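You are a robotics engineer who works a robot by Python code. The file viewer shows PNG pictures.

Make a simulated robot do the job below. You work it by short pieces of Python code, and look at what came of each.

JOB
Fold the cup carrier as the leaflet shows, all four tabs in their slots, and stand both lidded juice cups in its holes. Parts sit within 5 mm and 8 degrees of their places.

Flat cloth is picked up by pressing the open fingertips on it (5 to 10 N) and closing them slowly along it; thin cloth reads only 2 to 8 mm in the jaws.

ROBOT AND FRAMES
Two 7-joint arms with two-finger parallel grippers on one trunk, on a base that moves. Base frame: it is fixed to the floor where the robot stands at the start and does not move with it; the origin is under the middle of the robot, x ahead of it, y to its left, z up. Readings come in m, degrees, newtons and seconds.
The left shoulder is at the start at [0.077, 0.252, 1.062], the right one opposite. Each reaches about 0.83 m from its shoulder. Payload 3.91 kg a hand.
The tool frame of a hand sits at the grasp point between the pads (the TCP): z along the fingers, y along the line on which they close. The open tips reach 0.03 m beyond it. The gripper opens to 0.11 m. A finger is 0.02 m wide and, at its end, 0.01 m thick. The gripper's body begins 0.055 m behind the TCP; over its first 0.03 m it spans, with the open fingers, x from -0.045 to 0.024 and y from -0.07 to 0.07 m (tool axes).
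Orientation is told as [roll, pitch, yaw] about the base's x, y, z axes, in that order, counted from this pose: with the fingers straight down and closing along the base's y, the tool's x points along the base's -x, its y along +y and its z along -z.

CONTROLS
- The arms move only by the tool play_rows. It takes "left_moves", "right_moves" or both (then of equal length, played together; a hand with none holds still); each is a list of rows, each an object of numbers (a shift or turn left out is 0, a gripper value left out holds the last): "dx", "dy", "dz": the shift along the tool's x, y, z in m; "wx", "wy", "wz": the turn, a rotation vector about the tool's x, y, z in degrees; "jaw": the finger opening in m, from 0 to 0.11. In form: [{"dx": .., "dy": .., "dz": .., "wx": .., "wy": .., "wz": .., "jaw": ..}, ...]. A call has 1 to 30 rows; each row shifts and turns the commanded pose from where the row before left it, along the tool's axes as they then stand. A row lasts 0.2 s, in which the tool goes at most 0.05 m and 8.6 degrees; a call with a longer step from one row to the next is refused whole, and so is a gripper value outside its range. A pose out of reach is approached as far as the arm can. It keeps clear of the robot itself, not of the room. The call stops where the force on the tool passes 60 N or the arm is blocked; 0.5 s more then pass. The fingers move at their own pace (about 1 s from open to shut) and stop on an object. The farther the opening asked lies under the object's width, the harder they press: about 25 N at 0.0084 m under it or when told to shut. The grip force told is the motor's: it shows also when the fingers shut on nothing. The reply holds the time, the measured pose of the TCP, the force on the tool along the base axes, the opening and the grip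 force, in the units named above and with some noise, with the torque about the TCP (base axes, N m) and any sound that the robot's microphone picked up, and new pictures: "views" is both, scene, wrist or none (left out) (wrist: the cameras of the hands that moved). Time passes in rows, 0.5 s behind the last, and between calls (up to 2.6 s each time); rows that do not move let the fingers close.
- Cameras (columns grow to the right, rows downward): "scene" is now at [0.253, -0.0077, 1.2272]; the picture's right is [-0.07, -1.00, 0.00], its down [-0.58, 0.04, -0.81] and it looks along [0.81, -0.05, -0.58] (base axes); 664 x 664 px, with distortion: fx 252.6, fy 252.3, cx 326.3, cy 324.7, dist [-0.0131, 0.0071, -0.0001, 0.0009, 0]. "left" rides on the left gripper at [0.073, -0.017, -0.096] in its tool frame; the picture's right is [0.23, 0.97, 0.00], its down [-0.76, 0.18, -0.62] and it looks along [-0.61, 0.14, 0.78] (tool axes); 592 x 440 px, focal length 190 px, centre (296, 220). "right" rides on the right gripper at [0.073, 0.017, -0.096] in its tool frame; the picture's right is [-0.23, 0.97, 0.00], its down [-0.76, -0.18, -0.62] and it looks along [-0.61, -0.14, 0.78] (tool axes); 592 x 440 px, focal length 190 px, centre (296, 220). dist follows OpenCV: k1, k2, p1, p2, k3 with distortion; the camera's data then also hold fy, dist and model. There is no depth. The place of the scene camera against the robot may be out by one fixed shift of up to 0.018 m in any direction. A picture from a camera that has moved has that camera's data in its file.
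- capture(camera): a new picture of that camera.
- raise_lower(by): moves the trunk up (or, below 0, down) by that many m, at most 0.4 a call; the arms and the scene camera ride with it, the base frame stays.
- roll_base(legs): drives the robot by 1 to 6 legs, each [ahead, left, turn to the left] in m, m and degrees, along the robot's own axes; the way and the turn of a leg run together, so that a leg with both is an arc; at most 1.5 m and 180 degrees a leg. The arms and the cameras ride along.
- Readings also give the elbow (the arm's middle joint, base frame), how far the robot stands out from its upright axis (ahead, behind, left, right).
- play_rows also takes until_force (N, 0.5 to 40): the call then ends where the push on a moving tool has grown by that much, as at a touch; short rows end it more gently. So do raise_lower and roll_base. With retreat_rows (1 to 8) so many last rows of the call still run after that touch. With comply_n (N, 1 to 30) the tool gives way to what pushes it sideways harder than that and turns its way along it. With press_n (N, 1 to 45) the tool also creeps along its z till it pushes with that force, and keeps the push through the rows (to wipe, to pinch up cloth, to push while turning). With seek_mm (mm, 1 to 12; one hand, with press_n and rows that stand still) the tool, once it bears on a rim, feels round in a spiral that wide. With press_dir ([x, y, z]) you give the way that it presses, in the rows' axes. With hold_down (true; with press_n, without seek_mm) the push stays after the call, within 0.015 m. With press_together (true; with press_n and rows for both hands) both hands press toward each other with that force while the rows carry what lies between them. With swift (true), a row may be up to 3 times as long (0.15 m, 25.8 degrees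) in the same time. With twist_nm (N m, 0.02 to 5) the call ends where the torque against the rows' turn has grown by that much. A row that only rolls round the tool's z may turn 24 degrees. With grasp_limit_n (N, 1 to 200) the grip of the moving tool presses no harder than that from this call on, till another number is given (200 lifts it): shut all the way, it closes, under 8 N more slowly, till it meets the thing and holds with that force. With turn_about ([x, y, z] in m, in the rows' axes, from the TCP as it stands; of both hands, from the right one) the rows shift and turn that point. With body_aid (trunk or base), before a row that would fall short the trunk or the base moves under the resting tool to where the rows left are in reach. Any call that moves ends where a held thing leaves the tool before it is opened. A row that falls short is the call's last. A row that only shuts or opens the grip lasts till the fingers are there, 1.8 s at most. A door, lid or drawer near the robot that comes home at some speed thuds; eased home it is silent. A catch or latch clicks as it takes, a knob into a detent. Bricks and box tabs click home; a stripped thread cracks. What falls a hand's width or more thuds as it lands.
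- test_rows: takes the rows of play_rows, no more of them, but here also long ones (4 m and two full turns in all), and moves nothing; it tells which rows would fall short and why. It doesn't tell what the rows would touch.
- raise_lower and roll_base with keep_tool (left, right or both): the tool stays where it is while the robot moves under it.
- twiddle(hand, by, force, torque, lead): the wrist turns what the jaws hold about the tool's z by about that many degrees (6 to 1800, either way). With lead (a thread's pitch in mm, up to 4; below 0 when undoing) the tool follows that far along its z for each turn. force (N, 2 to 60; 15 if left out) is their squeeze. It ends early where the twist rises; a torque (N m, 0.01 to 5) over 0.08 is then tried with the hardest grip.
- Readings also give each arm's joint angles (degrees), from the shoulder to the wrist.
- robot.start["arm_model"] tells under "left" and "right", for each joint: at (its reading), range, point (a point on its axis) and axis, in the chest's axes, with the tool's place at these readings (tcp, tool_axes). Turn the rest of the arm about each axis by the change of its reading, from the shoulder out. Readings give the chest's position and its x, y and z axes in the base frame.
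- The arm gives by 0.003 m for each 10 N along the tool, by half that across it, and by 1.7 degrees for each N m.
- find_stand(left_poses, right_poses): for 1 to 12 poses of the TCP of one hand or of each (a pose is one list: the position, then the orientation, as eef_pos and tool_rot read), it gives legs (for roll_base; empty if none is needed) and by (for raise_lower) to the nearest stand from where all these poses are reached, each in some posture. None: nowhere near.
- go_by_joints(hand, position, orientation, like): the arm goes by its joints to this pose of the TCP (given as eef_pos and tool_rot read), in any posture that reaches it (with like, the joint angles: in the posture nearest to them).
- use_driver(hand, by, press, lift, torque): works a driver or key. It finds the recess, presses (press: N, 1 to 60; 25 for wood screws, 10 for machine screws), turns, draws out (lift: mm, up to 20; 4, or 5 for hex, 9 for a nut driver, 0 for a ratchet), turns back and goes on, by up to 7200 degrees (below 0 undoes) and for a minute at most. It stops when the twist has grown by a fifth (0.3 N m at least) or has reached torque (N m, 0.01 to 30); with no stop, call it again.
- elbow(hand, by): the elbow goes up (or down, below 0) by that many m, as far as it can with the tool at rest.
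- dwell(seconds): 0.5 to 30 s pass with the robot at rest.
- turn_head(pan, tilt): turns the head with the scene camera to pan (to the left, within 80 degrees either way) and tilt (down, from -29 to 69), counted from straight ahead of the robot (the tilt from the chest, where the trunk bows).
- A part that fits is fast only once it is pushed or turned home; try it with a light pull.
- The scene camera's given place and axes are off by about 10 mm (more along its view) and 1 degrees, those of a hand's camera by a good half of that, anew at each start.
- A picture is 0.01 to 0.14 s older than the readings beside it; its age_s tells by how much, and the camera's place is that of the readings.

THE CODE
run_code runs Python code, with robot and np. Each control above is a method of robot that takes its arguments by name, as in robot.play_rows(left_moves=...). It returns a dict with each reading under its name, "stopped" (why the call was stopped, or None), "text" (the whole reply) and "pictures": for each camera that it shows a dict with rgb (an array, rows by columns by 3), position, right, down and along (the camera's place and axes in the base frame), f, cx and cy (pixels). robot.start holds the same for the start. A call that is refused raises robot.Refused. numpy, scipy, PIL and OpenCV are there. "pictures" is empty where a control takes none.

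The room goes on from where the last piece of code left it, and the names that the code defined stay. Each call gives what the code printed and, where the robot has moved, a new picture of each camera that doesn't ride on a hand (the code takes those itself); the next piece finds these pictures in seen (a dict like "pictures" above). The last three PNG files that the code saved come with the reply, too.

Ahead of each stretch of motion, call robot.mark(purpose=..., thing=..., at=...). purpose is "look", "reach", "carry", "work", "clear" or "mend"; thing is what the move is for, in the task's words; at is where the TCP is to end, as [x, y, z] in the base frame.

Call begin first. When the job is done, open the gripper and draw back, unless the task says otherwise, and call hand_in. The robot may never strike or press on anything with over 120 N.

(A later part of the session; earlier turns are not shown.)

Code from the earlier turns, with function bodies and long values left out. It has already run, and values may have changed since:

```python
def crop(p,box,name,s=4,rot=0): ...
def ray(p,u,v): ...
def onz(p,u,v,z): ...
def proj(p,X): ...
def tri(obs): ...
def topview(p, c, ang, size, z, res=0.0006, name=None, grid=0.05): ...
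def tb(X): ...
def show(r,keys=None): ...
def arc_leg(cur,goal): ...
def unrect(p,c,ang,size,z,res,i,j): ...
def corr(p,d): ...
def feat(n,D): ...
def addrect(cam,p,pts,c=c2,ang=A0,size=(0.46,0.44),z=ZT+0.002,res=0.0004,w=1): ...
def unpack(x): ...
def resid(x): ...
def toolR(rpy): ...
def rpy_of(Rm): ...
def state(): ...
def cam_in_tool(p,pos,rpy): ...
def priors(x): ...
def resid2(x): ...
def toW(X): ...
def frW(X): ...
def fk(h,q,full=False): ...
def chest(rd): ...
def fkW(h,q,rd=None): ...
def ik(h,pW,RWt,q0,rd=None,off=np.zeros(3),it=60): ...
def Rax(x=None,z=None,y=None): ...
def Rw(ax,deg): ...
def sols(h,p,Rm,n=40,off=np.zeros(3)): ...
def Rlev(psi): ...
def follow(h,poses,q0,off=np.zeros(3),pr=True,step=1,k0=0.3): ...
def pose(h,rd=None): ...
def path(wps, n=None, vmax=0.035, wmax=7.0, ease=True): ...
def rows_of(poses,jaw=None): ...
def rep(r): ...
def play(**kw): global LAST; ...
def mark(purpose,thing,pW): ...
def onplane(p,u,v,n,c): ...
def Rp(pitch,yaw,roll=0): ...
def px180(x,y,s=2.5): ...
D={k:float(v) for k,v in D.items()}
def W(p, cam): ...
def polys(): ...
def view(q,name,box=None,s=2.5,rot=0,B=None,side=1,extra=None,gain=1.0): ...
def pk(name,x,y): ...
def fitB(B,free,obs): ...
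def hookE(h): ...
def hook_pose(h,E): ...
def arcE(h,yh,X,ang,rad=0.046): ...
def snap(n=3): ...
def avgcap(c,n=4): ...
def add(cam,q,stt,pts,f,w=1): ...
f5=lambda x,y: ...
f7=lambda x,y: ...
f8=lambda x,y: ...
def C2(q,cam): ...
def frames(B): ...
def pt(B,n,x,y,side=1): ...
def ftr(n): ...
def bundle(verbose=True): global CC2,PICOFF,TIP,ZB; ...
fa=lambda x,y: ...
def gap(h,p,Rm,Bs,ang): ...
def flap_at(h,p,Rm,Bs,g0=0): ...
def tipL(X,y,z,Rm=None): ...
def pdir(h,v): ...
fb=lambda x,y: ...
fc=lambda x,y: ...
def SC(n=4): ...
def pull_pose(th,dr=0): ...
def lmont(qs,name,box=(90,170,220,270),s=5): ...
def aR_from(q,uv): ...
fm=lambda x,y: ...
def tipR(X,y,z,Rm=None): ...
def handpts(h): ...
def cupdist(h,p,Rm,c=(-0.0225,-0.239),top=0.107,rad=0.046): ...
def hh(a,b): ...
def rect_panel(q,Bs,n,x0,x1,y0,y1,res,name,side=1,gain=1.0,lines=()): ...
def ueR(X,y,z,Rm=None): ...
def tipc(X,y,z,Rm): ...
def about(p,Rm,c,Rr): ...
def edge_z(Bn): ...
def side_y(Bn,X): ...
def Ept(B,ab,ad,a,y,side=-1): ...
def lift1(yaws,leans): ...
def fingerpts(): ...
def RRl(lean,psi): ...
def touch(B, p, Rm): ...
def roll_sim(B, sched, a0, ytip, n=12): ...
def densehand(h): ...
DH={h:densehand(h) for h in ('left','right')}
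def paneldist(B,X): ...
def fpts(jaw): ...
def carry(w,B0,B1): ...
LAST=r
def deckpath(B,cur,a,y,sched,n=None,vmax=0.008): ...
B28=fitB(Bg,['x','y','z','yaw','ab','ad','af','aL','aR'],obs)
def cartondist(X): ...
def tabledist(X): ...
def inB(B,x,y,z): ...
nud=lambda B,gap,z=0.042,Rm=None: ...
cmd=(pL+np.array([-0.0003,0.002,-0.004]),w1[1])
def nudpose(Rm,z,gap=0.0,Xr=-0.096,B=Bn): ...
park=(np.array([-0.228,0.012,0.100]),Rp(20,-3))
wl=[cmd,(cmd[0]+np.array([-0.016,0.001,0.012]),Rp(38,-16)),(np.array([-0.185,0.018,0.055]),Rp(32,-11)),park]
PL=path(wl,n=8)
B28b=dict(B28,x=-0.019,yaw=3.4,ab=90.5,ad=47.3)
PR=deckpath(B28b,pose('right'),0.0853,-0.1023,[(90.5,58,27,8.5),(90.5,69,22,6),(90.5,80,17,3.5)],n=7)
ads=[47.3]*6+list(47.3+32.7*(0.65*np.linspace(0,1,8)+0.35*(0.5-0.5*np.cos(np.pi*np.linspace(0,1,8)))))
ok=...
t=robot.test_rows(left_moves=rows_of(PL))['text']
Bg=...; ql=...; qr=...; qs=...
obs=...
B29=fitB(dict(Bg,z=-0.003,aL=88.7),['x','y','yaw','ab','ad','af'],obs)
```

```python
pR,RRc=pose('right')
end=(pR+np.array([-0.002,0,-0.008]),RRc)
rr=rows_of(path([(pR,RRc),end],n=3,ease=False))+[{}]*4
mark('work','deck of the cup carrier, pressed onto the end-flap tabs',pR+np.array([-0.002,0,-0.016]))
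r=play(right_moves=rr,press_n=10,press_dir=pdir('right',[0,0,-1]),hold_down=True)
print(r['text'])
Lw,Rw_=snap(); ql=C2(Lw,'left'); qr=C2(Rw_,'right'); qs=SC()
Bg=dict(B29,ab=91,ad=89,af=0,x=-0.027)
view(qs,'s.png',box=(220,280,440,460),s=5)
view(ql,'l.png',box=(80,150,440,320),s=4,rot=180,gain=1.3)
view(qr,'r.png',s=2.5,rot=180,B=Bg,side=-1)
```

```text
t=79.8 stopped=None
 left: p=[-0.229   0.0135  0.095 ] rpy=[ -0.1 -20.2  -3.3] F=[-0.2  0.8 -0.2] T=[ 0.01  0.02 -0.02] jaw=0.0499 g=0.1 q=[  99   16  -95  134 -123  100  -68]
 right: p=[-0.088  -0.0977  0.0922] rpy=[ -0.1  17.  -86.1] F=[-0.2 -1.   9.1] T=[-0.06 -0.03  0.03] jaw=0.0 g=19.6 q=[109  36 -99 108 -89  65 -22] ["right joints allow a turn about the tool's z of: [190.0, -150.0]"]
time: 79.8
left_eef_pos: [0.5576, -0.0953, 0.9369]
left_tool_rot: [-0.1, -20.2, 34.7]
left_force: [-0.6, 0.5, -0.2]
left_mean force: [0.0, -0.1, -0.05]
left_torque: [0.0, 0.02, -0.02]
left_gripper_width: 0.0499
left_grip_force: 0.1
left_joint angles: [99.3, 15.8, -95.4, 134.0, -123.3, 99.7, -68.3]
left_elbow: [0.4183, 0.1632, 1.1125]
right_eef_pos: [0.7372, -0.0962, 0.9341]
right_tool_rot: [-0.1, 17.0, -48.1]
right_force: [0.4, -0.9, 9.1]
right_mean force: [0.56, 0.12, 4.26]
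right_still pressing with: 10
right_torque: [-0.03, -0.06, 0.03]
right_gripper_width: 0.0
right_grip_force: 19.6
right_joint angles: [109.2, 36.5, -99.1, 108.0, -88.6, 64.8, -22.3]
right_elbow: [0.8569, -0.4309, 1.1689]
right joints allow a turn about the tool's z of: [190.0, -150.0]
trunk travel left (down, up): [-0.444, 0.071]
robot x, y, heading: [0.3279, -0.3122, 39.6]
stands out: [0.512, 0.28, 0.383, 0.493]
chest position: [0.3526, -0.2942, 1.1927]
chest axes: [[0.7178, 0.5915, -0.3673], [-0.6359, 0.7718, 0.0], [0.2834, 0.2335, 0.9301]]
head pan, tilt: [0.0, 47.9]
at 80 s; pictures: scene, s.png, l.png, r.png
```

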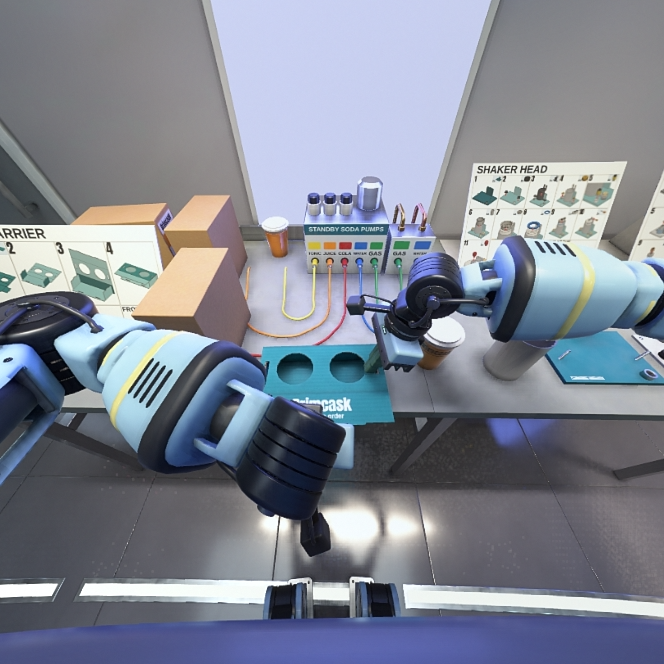

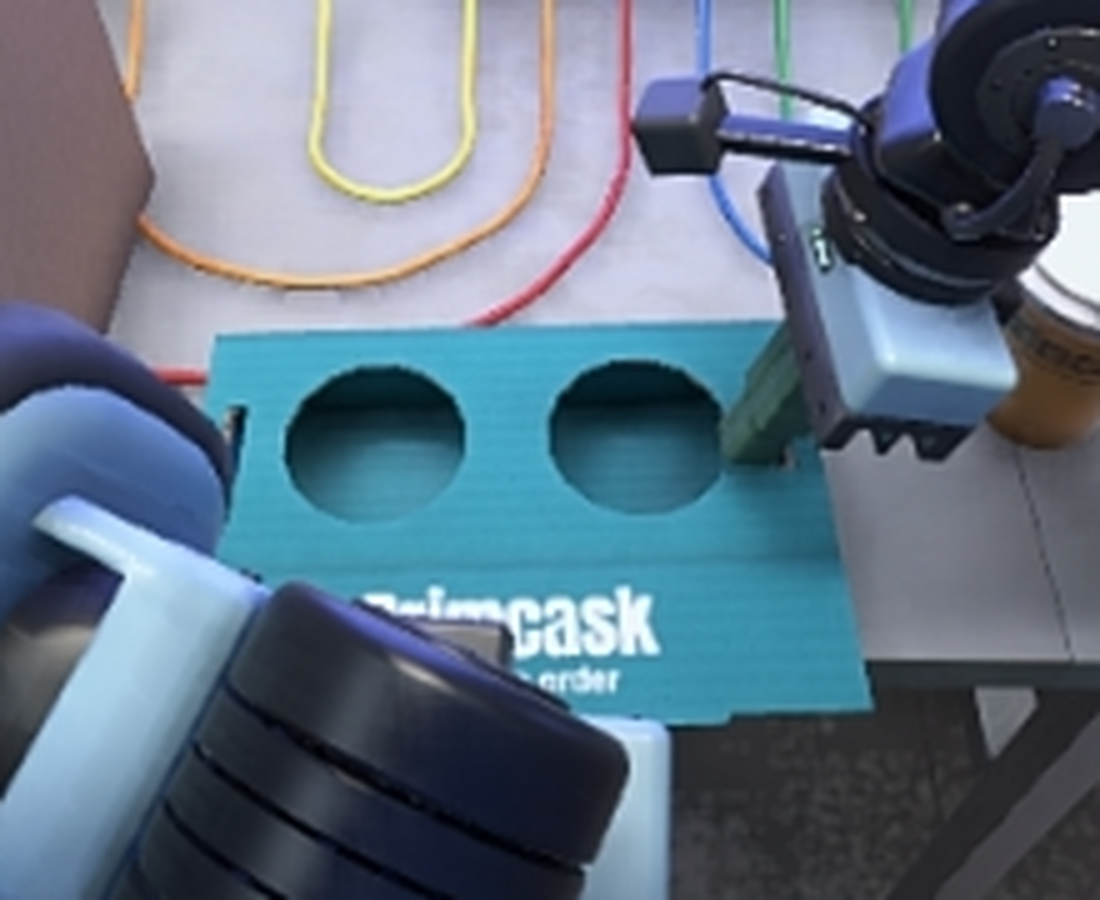

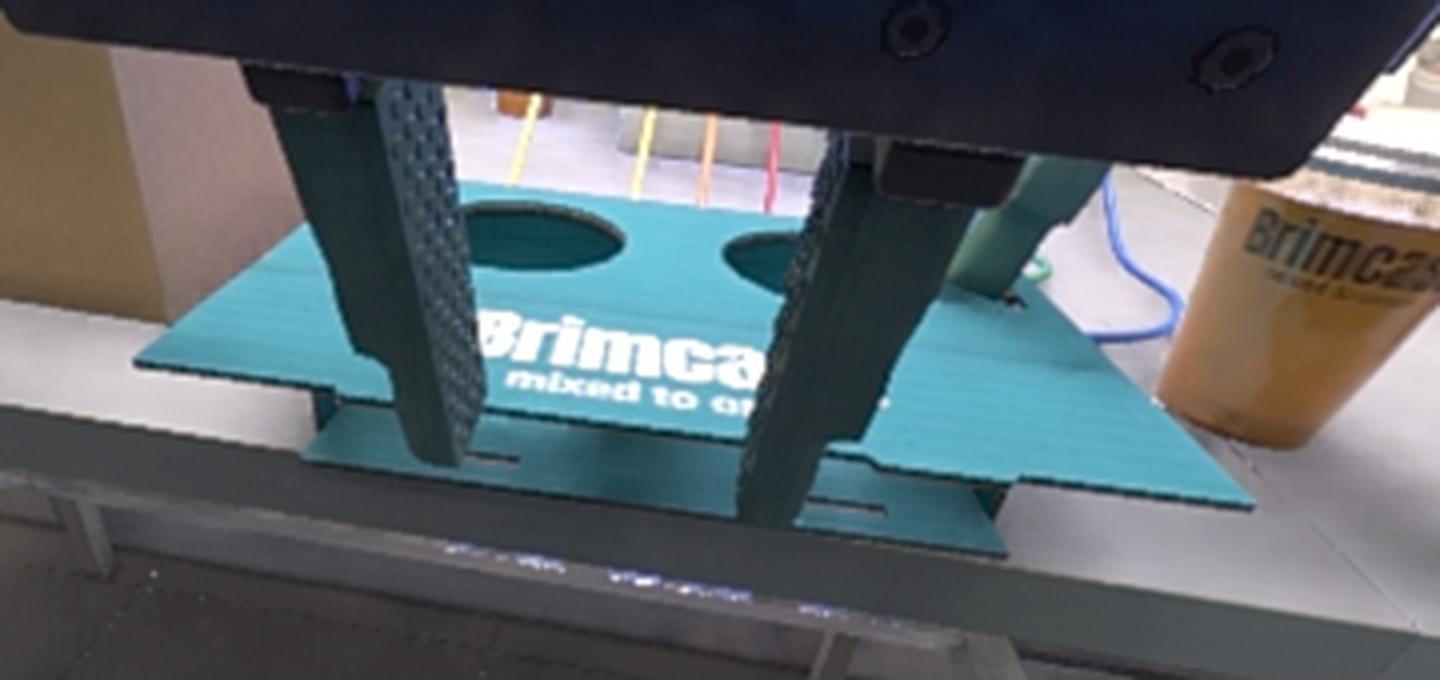

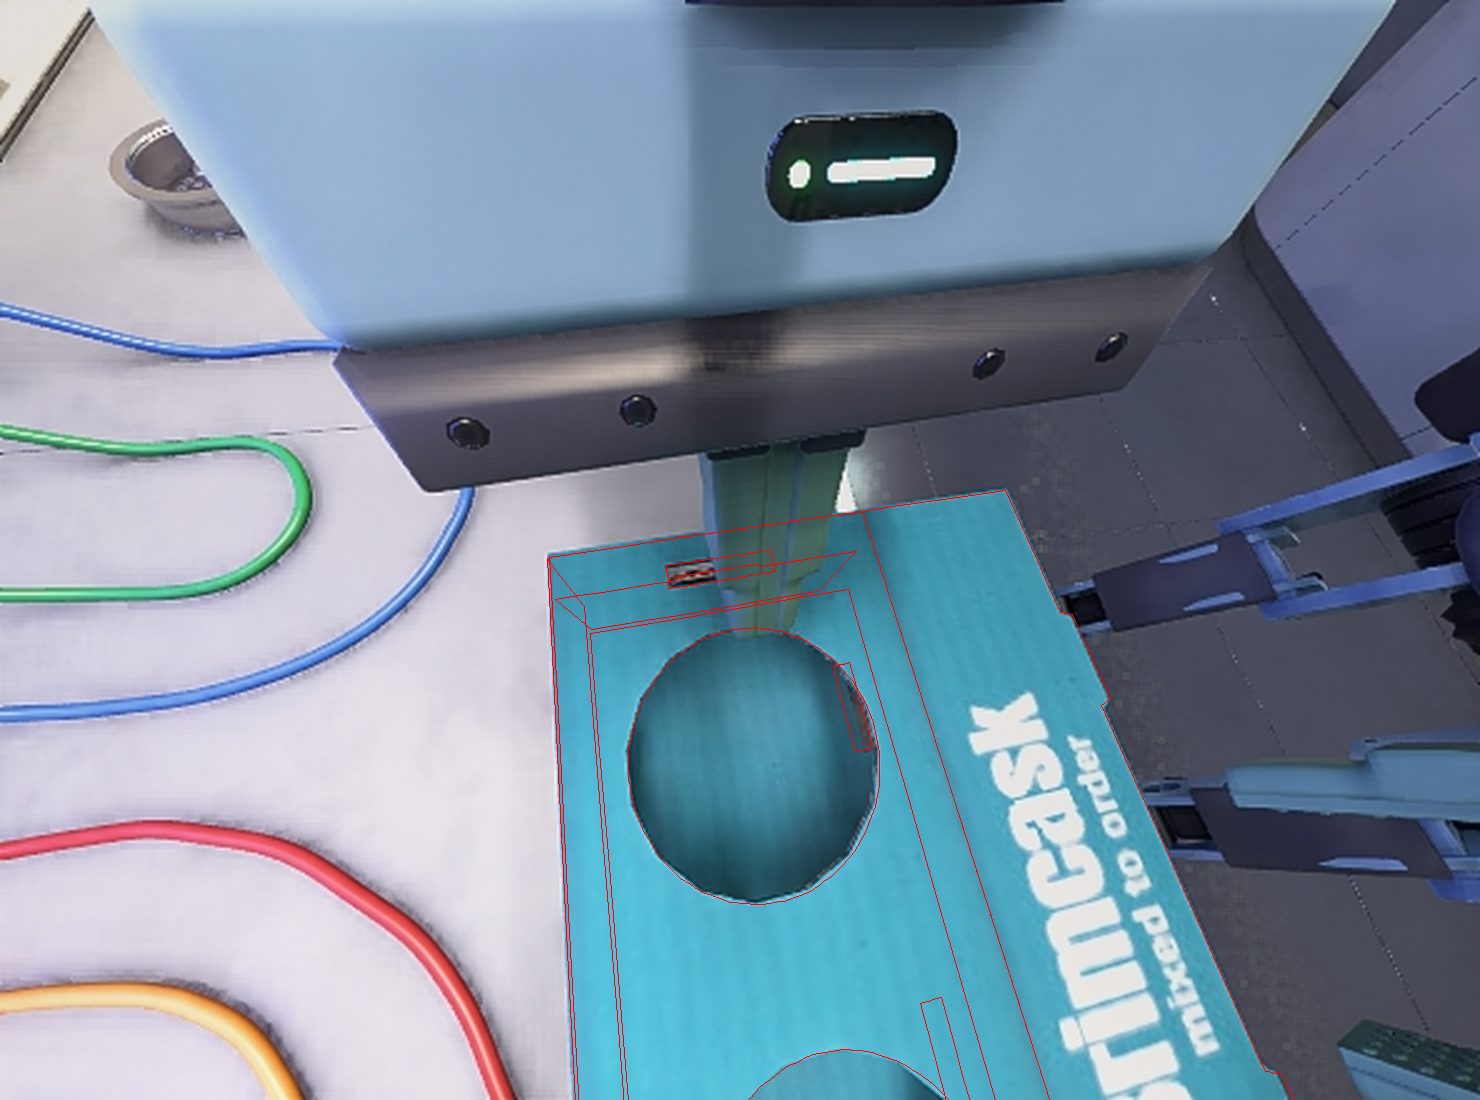

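```python
print([k for k in LAST.keys()])
obs=[(qr,ftr('farR-'),px180(1007,489)),(qr,ftr('bdR-'),px180(547,555)),(qr,ftr('holeR-'),px180(752,765)),
     (ql,ftr('FL'),pk('l.png',304,458)),(ql,ftr('FR'),pk('l.png',1006,553)),(ql,ftr('farL-'),pk('l.png',134,358)),(ql,ftr('farR-'),pk('l.png',1254,506))]
B30=fitB(Bg,['x','y','yaw','ab','ad','af'],obs)
print(touch(B30,*pose('right')))
qr8=C2(W(avgcap('right',8),'right'),'right'); qs8=SC(8); ql8=C2(W(avgcap('left',8),'left'),'left')
view(qr8,'r2.png',box=(285,195,345,225),s=20,rot=180)
view(qs8,'s.png',box=(250,345,290,395),s=20)
view(ql8,'l.png',box=(150,215,220,260),s=16,rot=180,gain=1.4)
```

```text
['stopped', 'text', 'time', 'left_eef_pos', 'left_tool_rot', 'left_force', 'left_mean force', 'left_torque', 'left_gripper_width', 'left_grip_force', 'left_joint angles', 'left_elbow', 'right_eef_pos', 'right_tool_rot', 'right_force', 'right_mean force', 'right_still pressing with', 'right_torque', 'right_gripper_width', 'right_grip_force', 'right_joint angles', 'right_elbow', "right joints allow a turn about the tool's z of", 'trunk travel left (down, up)', 'robot x, y, heading', 'stands out', 'chest position', 'chest axes', 'head pan, tilt', 'pictures']
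res [ 0.6 -1.7  0.3 -1.7 -1.   4.1  1.2  0.5  0.   0.3  0.6  0.4  0.5  1.2]
{'x': -0.0258, 'y': 0.0081, 'yaw': 1.9532, 'aL': 88.7, 'aR': 92.4838, 'ab': 91.1434, 'ad': 88.1693, 'af': 2.5136, 'z': -0.003, 'pitch': 0, 'roll': 0}
(np.float64(-0.001247609235213731), np.int64(56), array([ 0.0746, -0.1045,  0.0001]))
at 80 s; pictures: r2.png, s.png, l.png
```

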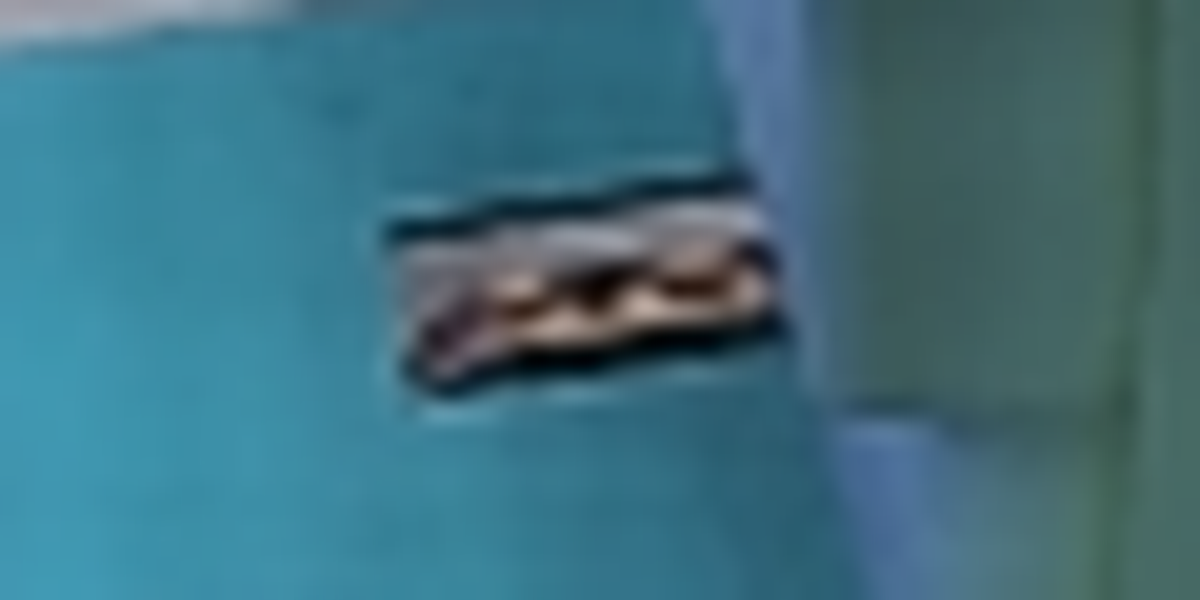

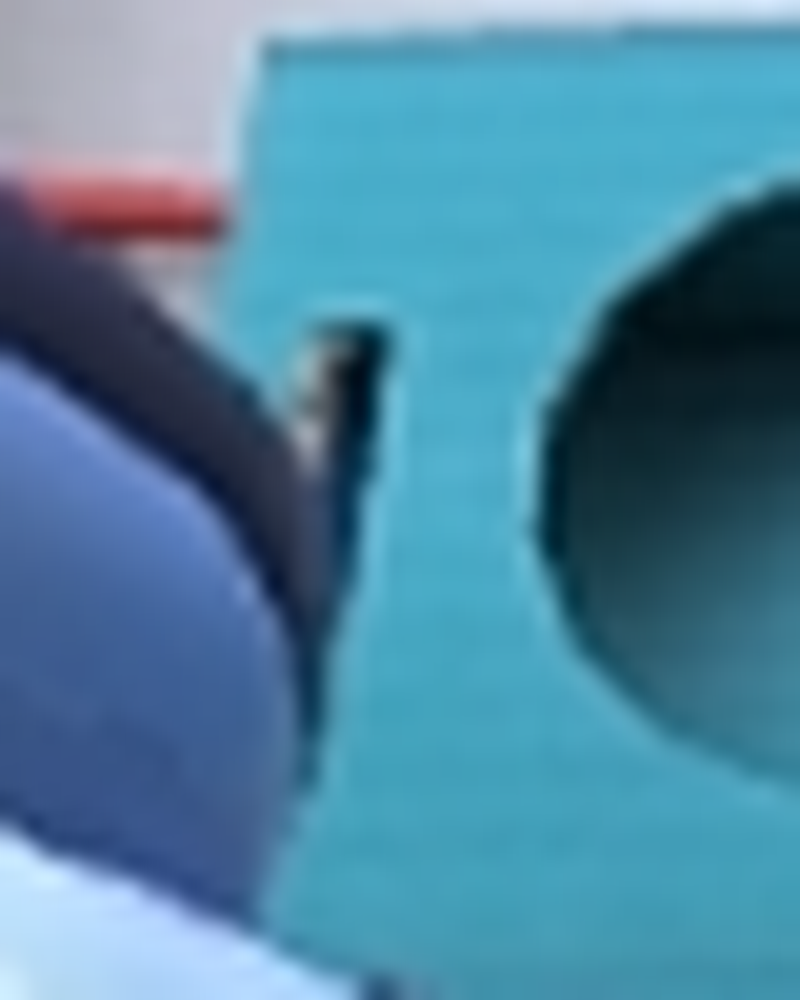

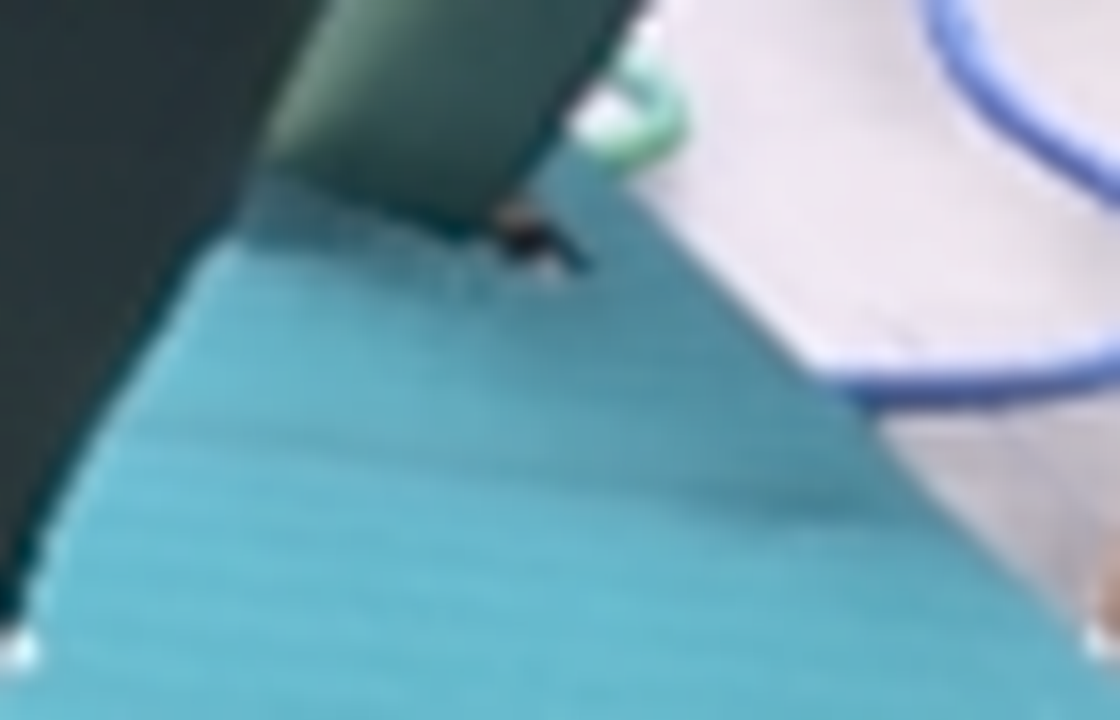

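```python
mark('work','deck of the cup carrier, pressed onto the end-flap tabs',pose('right')[0])
r=play(right_moves=[{}]*4,press_n=22,press_dir=pdir('right',[0,0,-1]),hold_down=True)
print([l for l in r['text'].split('\n') if 'press' in l or 'sound' in l or 'click' in l])
qr8=C2(W(avgcap('right',8),'right'),'right'); qs8=SC(8); ql8=C2(W(avgcap('left',8),'left'),'left')
view(qr8,'r2.png',box=(285,195,345,225),s=20,rot=180)
view(qs8,'s.png',box=(250,345,290,395),s=20)
view(ql8,'l.png',box=(80,150,440,320),s=4,rot=180,gain=1.3)
```

```text
t=80.8 stopped=None
 left: p=[-0.2305  0.0131  0.0943] rpy=[ -0.1 -20.2  -3.3] F=[ 0.2 -0.7 -0.1] T=[-0.02 -0.01 -0.03] jaw=0.0499 g=0.1 q=[  99   16  -96  134 -123  100  -68]
 right: p=[-0.088  -0.0977  0.0919] rpy=[  0.2  17.1 -86. ] F=[-1.8 -3.4 22.8] T=[-0.15  0.08  0.02] jaw=0.0 g=19.0 q=[109  36 -99 108 -89  65 -22] ["right joints allow a turn about the tool's z of: [190.0, -150.0]"]
['right_still pressing with: 22']
at 81 s; pictures: scene, r2.png, s.png, l.png
```

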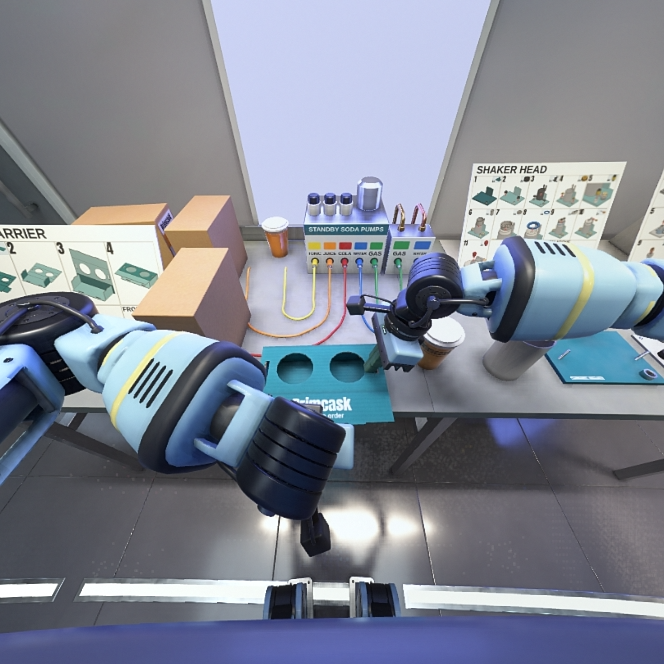

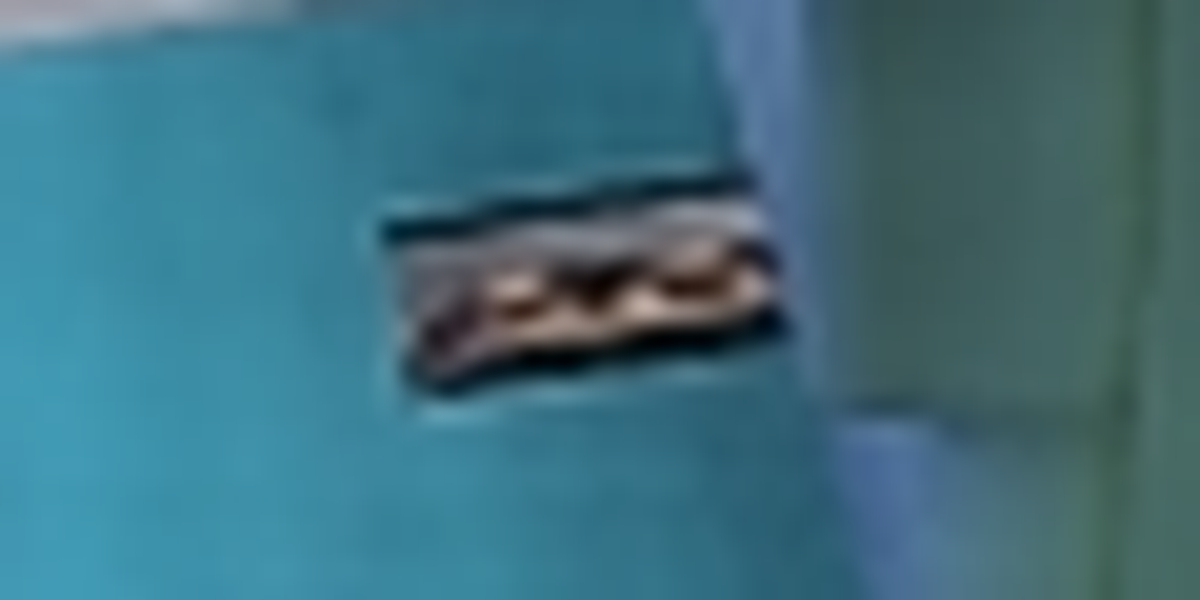

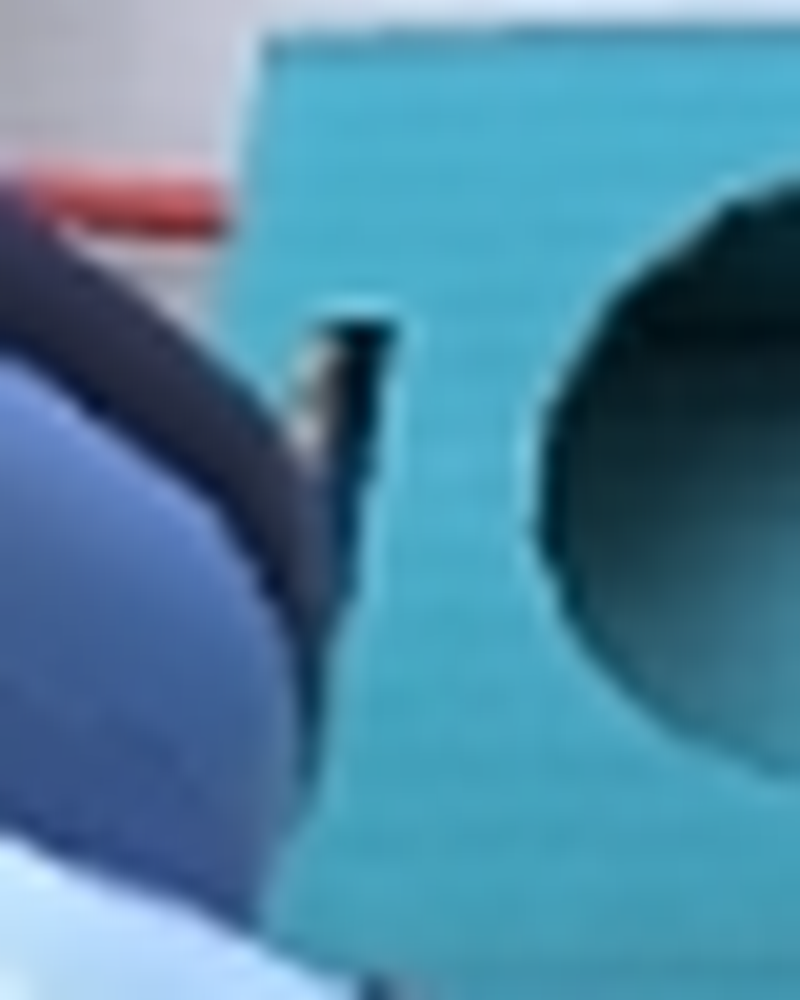

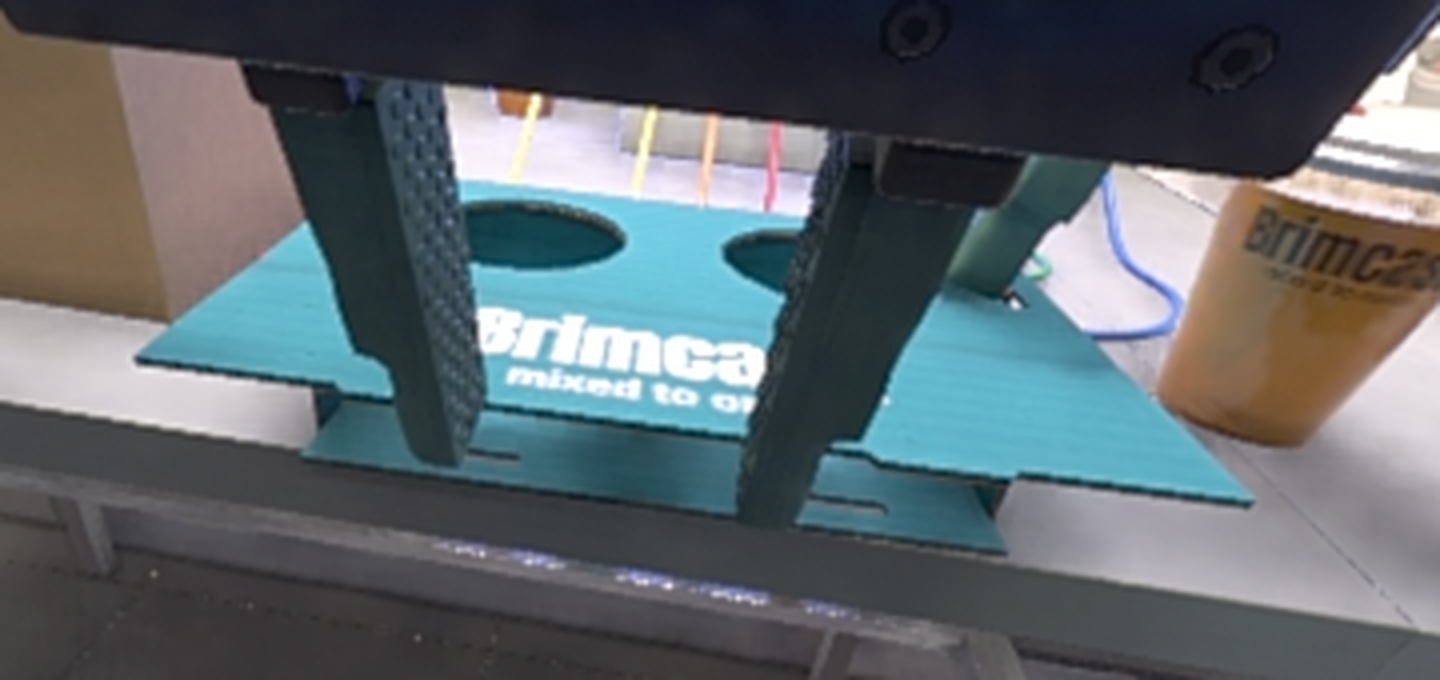

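```python
B31=dict(B30,x=-0.0263,ab=91.0,ad=89.3,af=1.0)
def fw_pose(B,af,pit,b,yc=-0.026,gap=0.0):
    # b: place of the tips' upper corner along the front wall (as if flush); the nearer corner touches
    Rm=Rp(pit,B['yaw']); o,F=frames(dict(B,af=af))['front']
    up=np.array([-0.01,0,0.031]); lo=np.array([0.01,0,0.031])
    d=F.T@Rm@(lo-up)
    if d[2]>0: c,bb=lo,b+0.02
    else: c,bb=up,b
    return (o+F@np.array([bb,yc,-D['TH']/2-gap])-Rm@c,Rm)
pL,RLc=pose('left')
sch=[(1,22,0.029,0.008),(3,23,0.029,0),(15,26,0.029,0),(28,29,0.029,0),(42,33,0.031,0),(57,37,0.035,0),(72,41,0.038,0),(82,42,0.038,0),(90,43,0.038,0)]
FW=[fw_pose(B31,a,p_,b,gap=g) for a,p_,b,g in sch]
wl=[(pL,RLc),(np.array([-0.212,0.0,0.102]),Rp(21,-1))]+FW[:7]
PL=path(wl,vmax=0.012)
print(len(PL))
for w in PL:
    X=w[0]+np.r_[DH['left'],fpts(0.05)]@w[1].T
    print(w[0].round(3),round(hh(w,pose('right')),3),tabledist(X),paneldist(B31,w[0]+fpts(0.05)@w[1].T)['front'])
for w,s_ in zip(FW,sch): print(s_,w[0].round(4),paneldist(dict(B31,af=s_[0]),w[0]+DH['left']@w[1].T),(w[0]+w[1]@[0.01,0,0.031]).round(4))
print(robot.test_rows(left_moves=rows_of(PL+FW[7:]))['text'])
Q=follow('left',PL+FW[7:],LAST['left_joint angles'],step=3)
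```

```text
14
[-0.231  0.013  0.094] 0.063 0.094 0.014
[-0.225  0.01   0.097] 0.057 0.093 0.015
[-0.219  0.006  0.1  ] 0.05 0.092 0.018
[-0.213  0.     0.102] 0.042 0.091 0.016
[-0.204 -0.007  0.102] 0.031 0.087 0.013
[-0.194 -0.016  0.101] 0.017 0.083 0.012
[-0.188 -0.023  0.099] 0.008 0.079 0.01
[-0.188 -0.023  0.092] 0.007 0.072 0.002
[-0.188 -0.023  0.08 ] 0.011 0.062 0.0
[-0.186 -0.023  0.07 ] 0.017 0.052 0.0
[-0.185 -0.023  0.06 ] 0.025 0.042 0.0
[-0.184 -0.023  0.052] 0.032 0.034 0.0
[-0.181 -0.023  0.045] 0.038 0.026 0.0
[-0.177 -0.023  0.039] 0.041 0.019 0.0
(1, 22, 0.029, 0.008) [-0.1876 -0.0234  0.0988] {'back': 0.177, 'deck': 0.112, 'front': 0.09, 'L': 0.131, 'R': 0.112} [-0.1852 -0.0233  0.0663]
(3, 23, 0.029, 0) [-0.1879 -0.0234  0.089 ] {'back': 0.172, 'deck': 0.104, 'front': 0.082, 'L': 0.124, 'R': 0.104} [-0.185  -0.0233  0.0566]
(15, 26, 0.029, 0) [-0.1882 -0.0234  0.0787] {'back': 0.171, 'deck': 0.096, 'front': 0.085, 'L': 0.119, 'R': 0.097} [-0.1836 -0.0233  0.0464]
(28, 29, 0.029, 0) [-0.186  -0.0234  0.068 ] {'back': 0.167, 'deck': 0.088, 'front': 0.087, 'L': 0.112, 'R': 0.089} [-0.1797 -0.0231  0.036 ]
(42, 33, 0.031, 0) [-0.185  -0.0233  0.0588] {'back': 0.167, 'deck': 0.082, 'front': 0.082, 'L': 0.108, 'R': 0.084} [-0.1765 -0.023   0.0273]
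(57, 37, 0.035, 0) [-0.1826 -0.0232  0.0481] {'back': 0.165, 'deck': 0.075, 'front': 0.075, 'L': 0.103, 'R': 0.077} [-0.1719 -0.0229  0.0174]
(72, 41, 0.038, 0) [-0.1766 -0.023   0.0392] {'back': 0.161, 'deck': 0.067, 'front': 0.067, 'L': 0.098, 'R': 0.07} [-0.1638 -0.0226  0.0093]
(82, 42, 0.038, 0) [-0.1705 -0.0228  0.0371] {'back': 0.155, 'deck': 0.062, 'front': 0.062, 'L': 0.094, 'R': 0.065} [-0.1571 -0.0224  0.0073]
(90, 43, 0.038, 0) [-0.1655 -0.0227  0.0361] {'back': 0.152, 'deck': 0.059, 'front': 0.059, 'L': 0.092, 'R': 0.062} [-0.1516 -0.0222  0.0066]
every row is in reach
0 [ 103.   15.  -98.  134. -122.   96.  -66.] 0.0001 [-0.18  0.3   0.29]
3 [ 111.   12. -103.  130. -117.   90.  -63.] 0.0002 [-0.17  0.28  0.33]
6 [ 115.    8. -105.  122. -115.   86.  -62.] 0.0001 [-0.17  0.26  0.35]
9 [ 114.    4. -112.  123. -124.   86.  -55.] 0.0 [-0.17  0.24  0.35]
12 [ 113.   -1. -120.  122. -136.   89.  -46.] 0.0 [-0.17  0.21  0.34]
15 [ 113.   -2. -124.  120. -140.   90.  -44.] 0.0001 [-0.17  0.21  0.33]
at 81 s; pictures: scene
```

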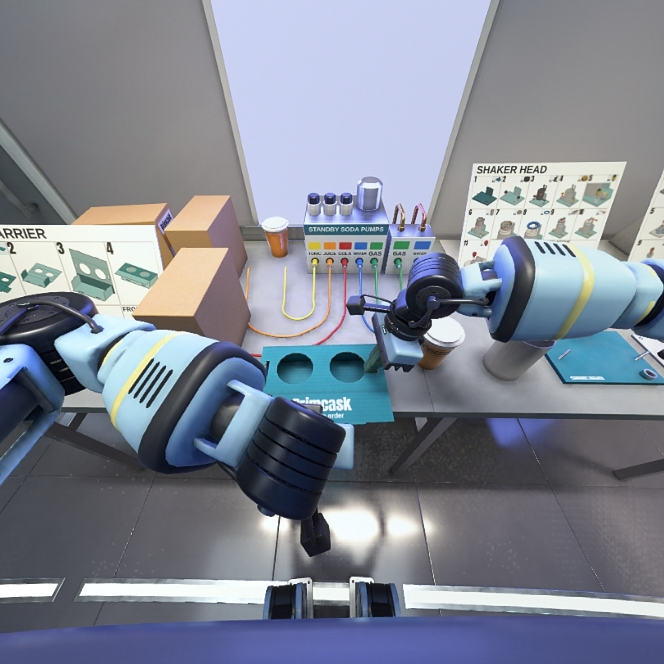

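```python
sch=[(1,27,0.029,0.008),(3,28,0.029,0),(15,30,0.029,0),(30,32,0.029,0),(43,35,0.031,0),(57,38,0.035,0),(72,41,0.038,0),(82,42,0.038,0),(90,43,0.038,0)]
FW=[fw_pose(B31,a,p_,b,yc=-0.006,gap=g) for a,p_,b,g in sch]
wl=[(pL,RLc),(np.array([-0.210,0.005,0.101]),Rp(24,-1))]+FW[:7]
PL=path(wl,vmax=0.011)
m=min(hh(w,pose('right')) for w in PL); print(len(PL),m)
t=robot.test_rows(left_moves=rows_of(PL+FW[7:],0.085))['text']; print(t)
if m>0.015 and 'fall short' not in t:
    mark('work','front wall of the cup carrier',PL[-1][0])
    r=play(left_moves=rows_of(PL,0.085)+[{},{}]); CL=PL[-1]
    ql=C2(W(avgcap('left',4),'left'),'left'); qr=C2(W(avgcap('right',4),'right'),'right'); qs=SC()
    Bg=dict(B31,af=72)
    view(qs,'s.png',box=(220,280,440,460),s=5)
    view(ql,'l.png',s=2.5,rot=180,gain=1.4,B=Bg,side=-1)
    view(qr,'r.png',s=2.5,rot=180,B=Bg,side=-1)
```

```text
14 0.025706917795790034
every row is in reach
t=83.9 stopped=None
 left: p=[-0.1775 -0.0013  0.0419] rpy=[ -0.3 -41.2   2.3] F=[-4.1  1.1  3.9] T=[ 0.   -0.08  0.01] jaw=0.0849 g=0.0 q=[ 103    7 -115  125 -146   98  -54]
 right: p=[-0.0878 -0.0975  0.0919] rpy=[  0.3  17.1 -86. ] F=[-1.1 -3.1 21.3] T=[-0.1   0.02 -0.01] jaw=0.0 g=19.5 q=[109  36 -99 108 -89  65 -22] ["left joints allow a turn about the tool's z of: [110.0, -250.0]"]
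at 84 s; pictures: scene, s.png, l.png, r.png
```

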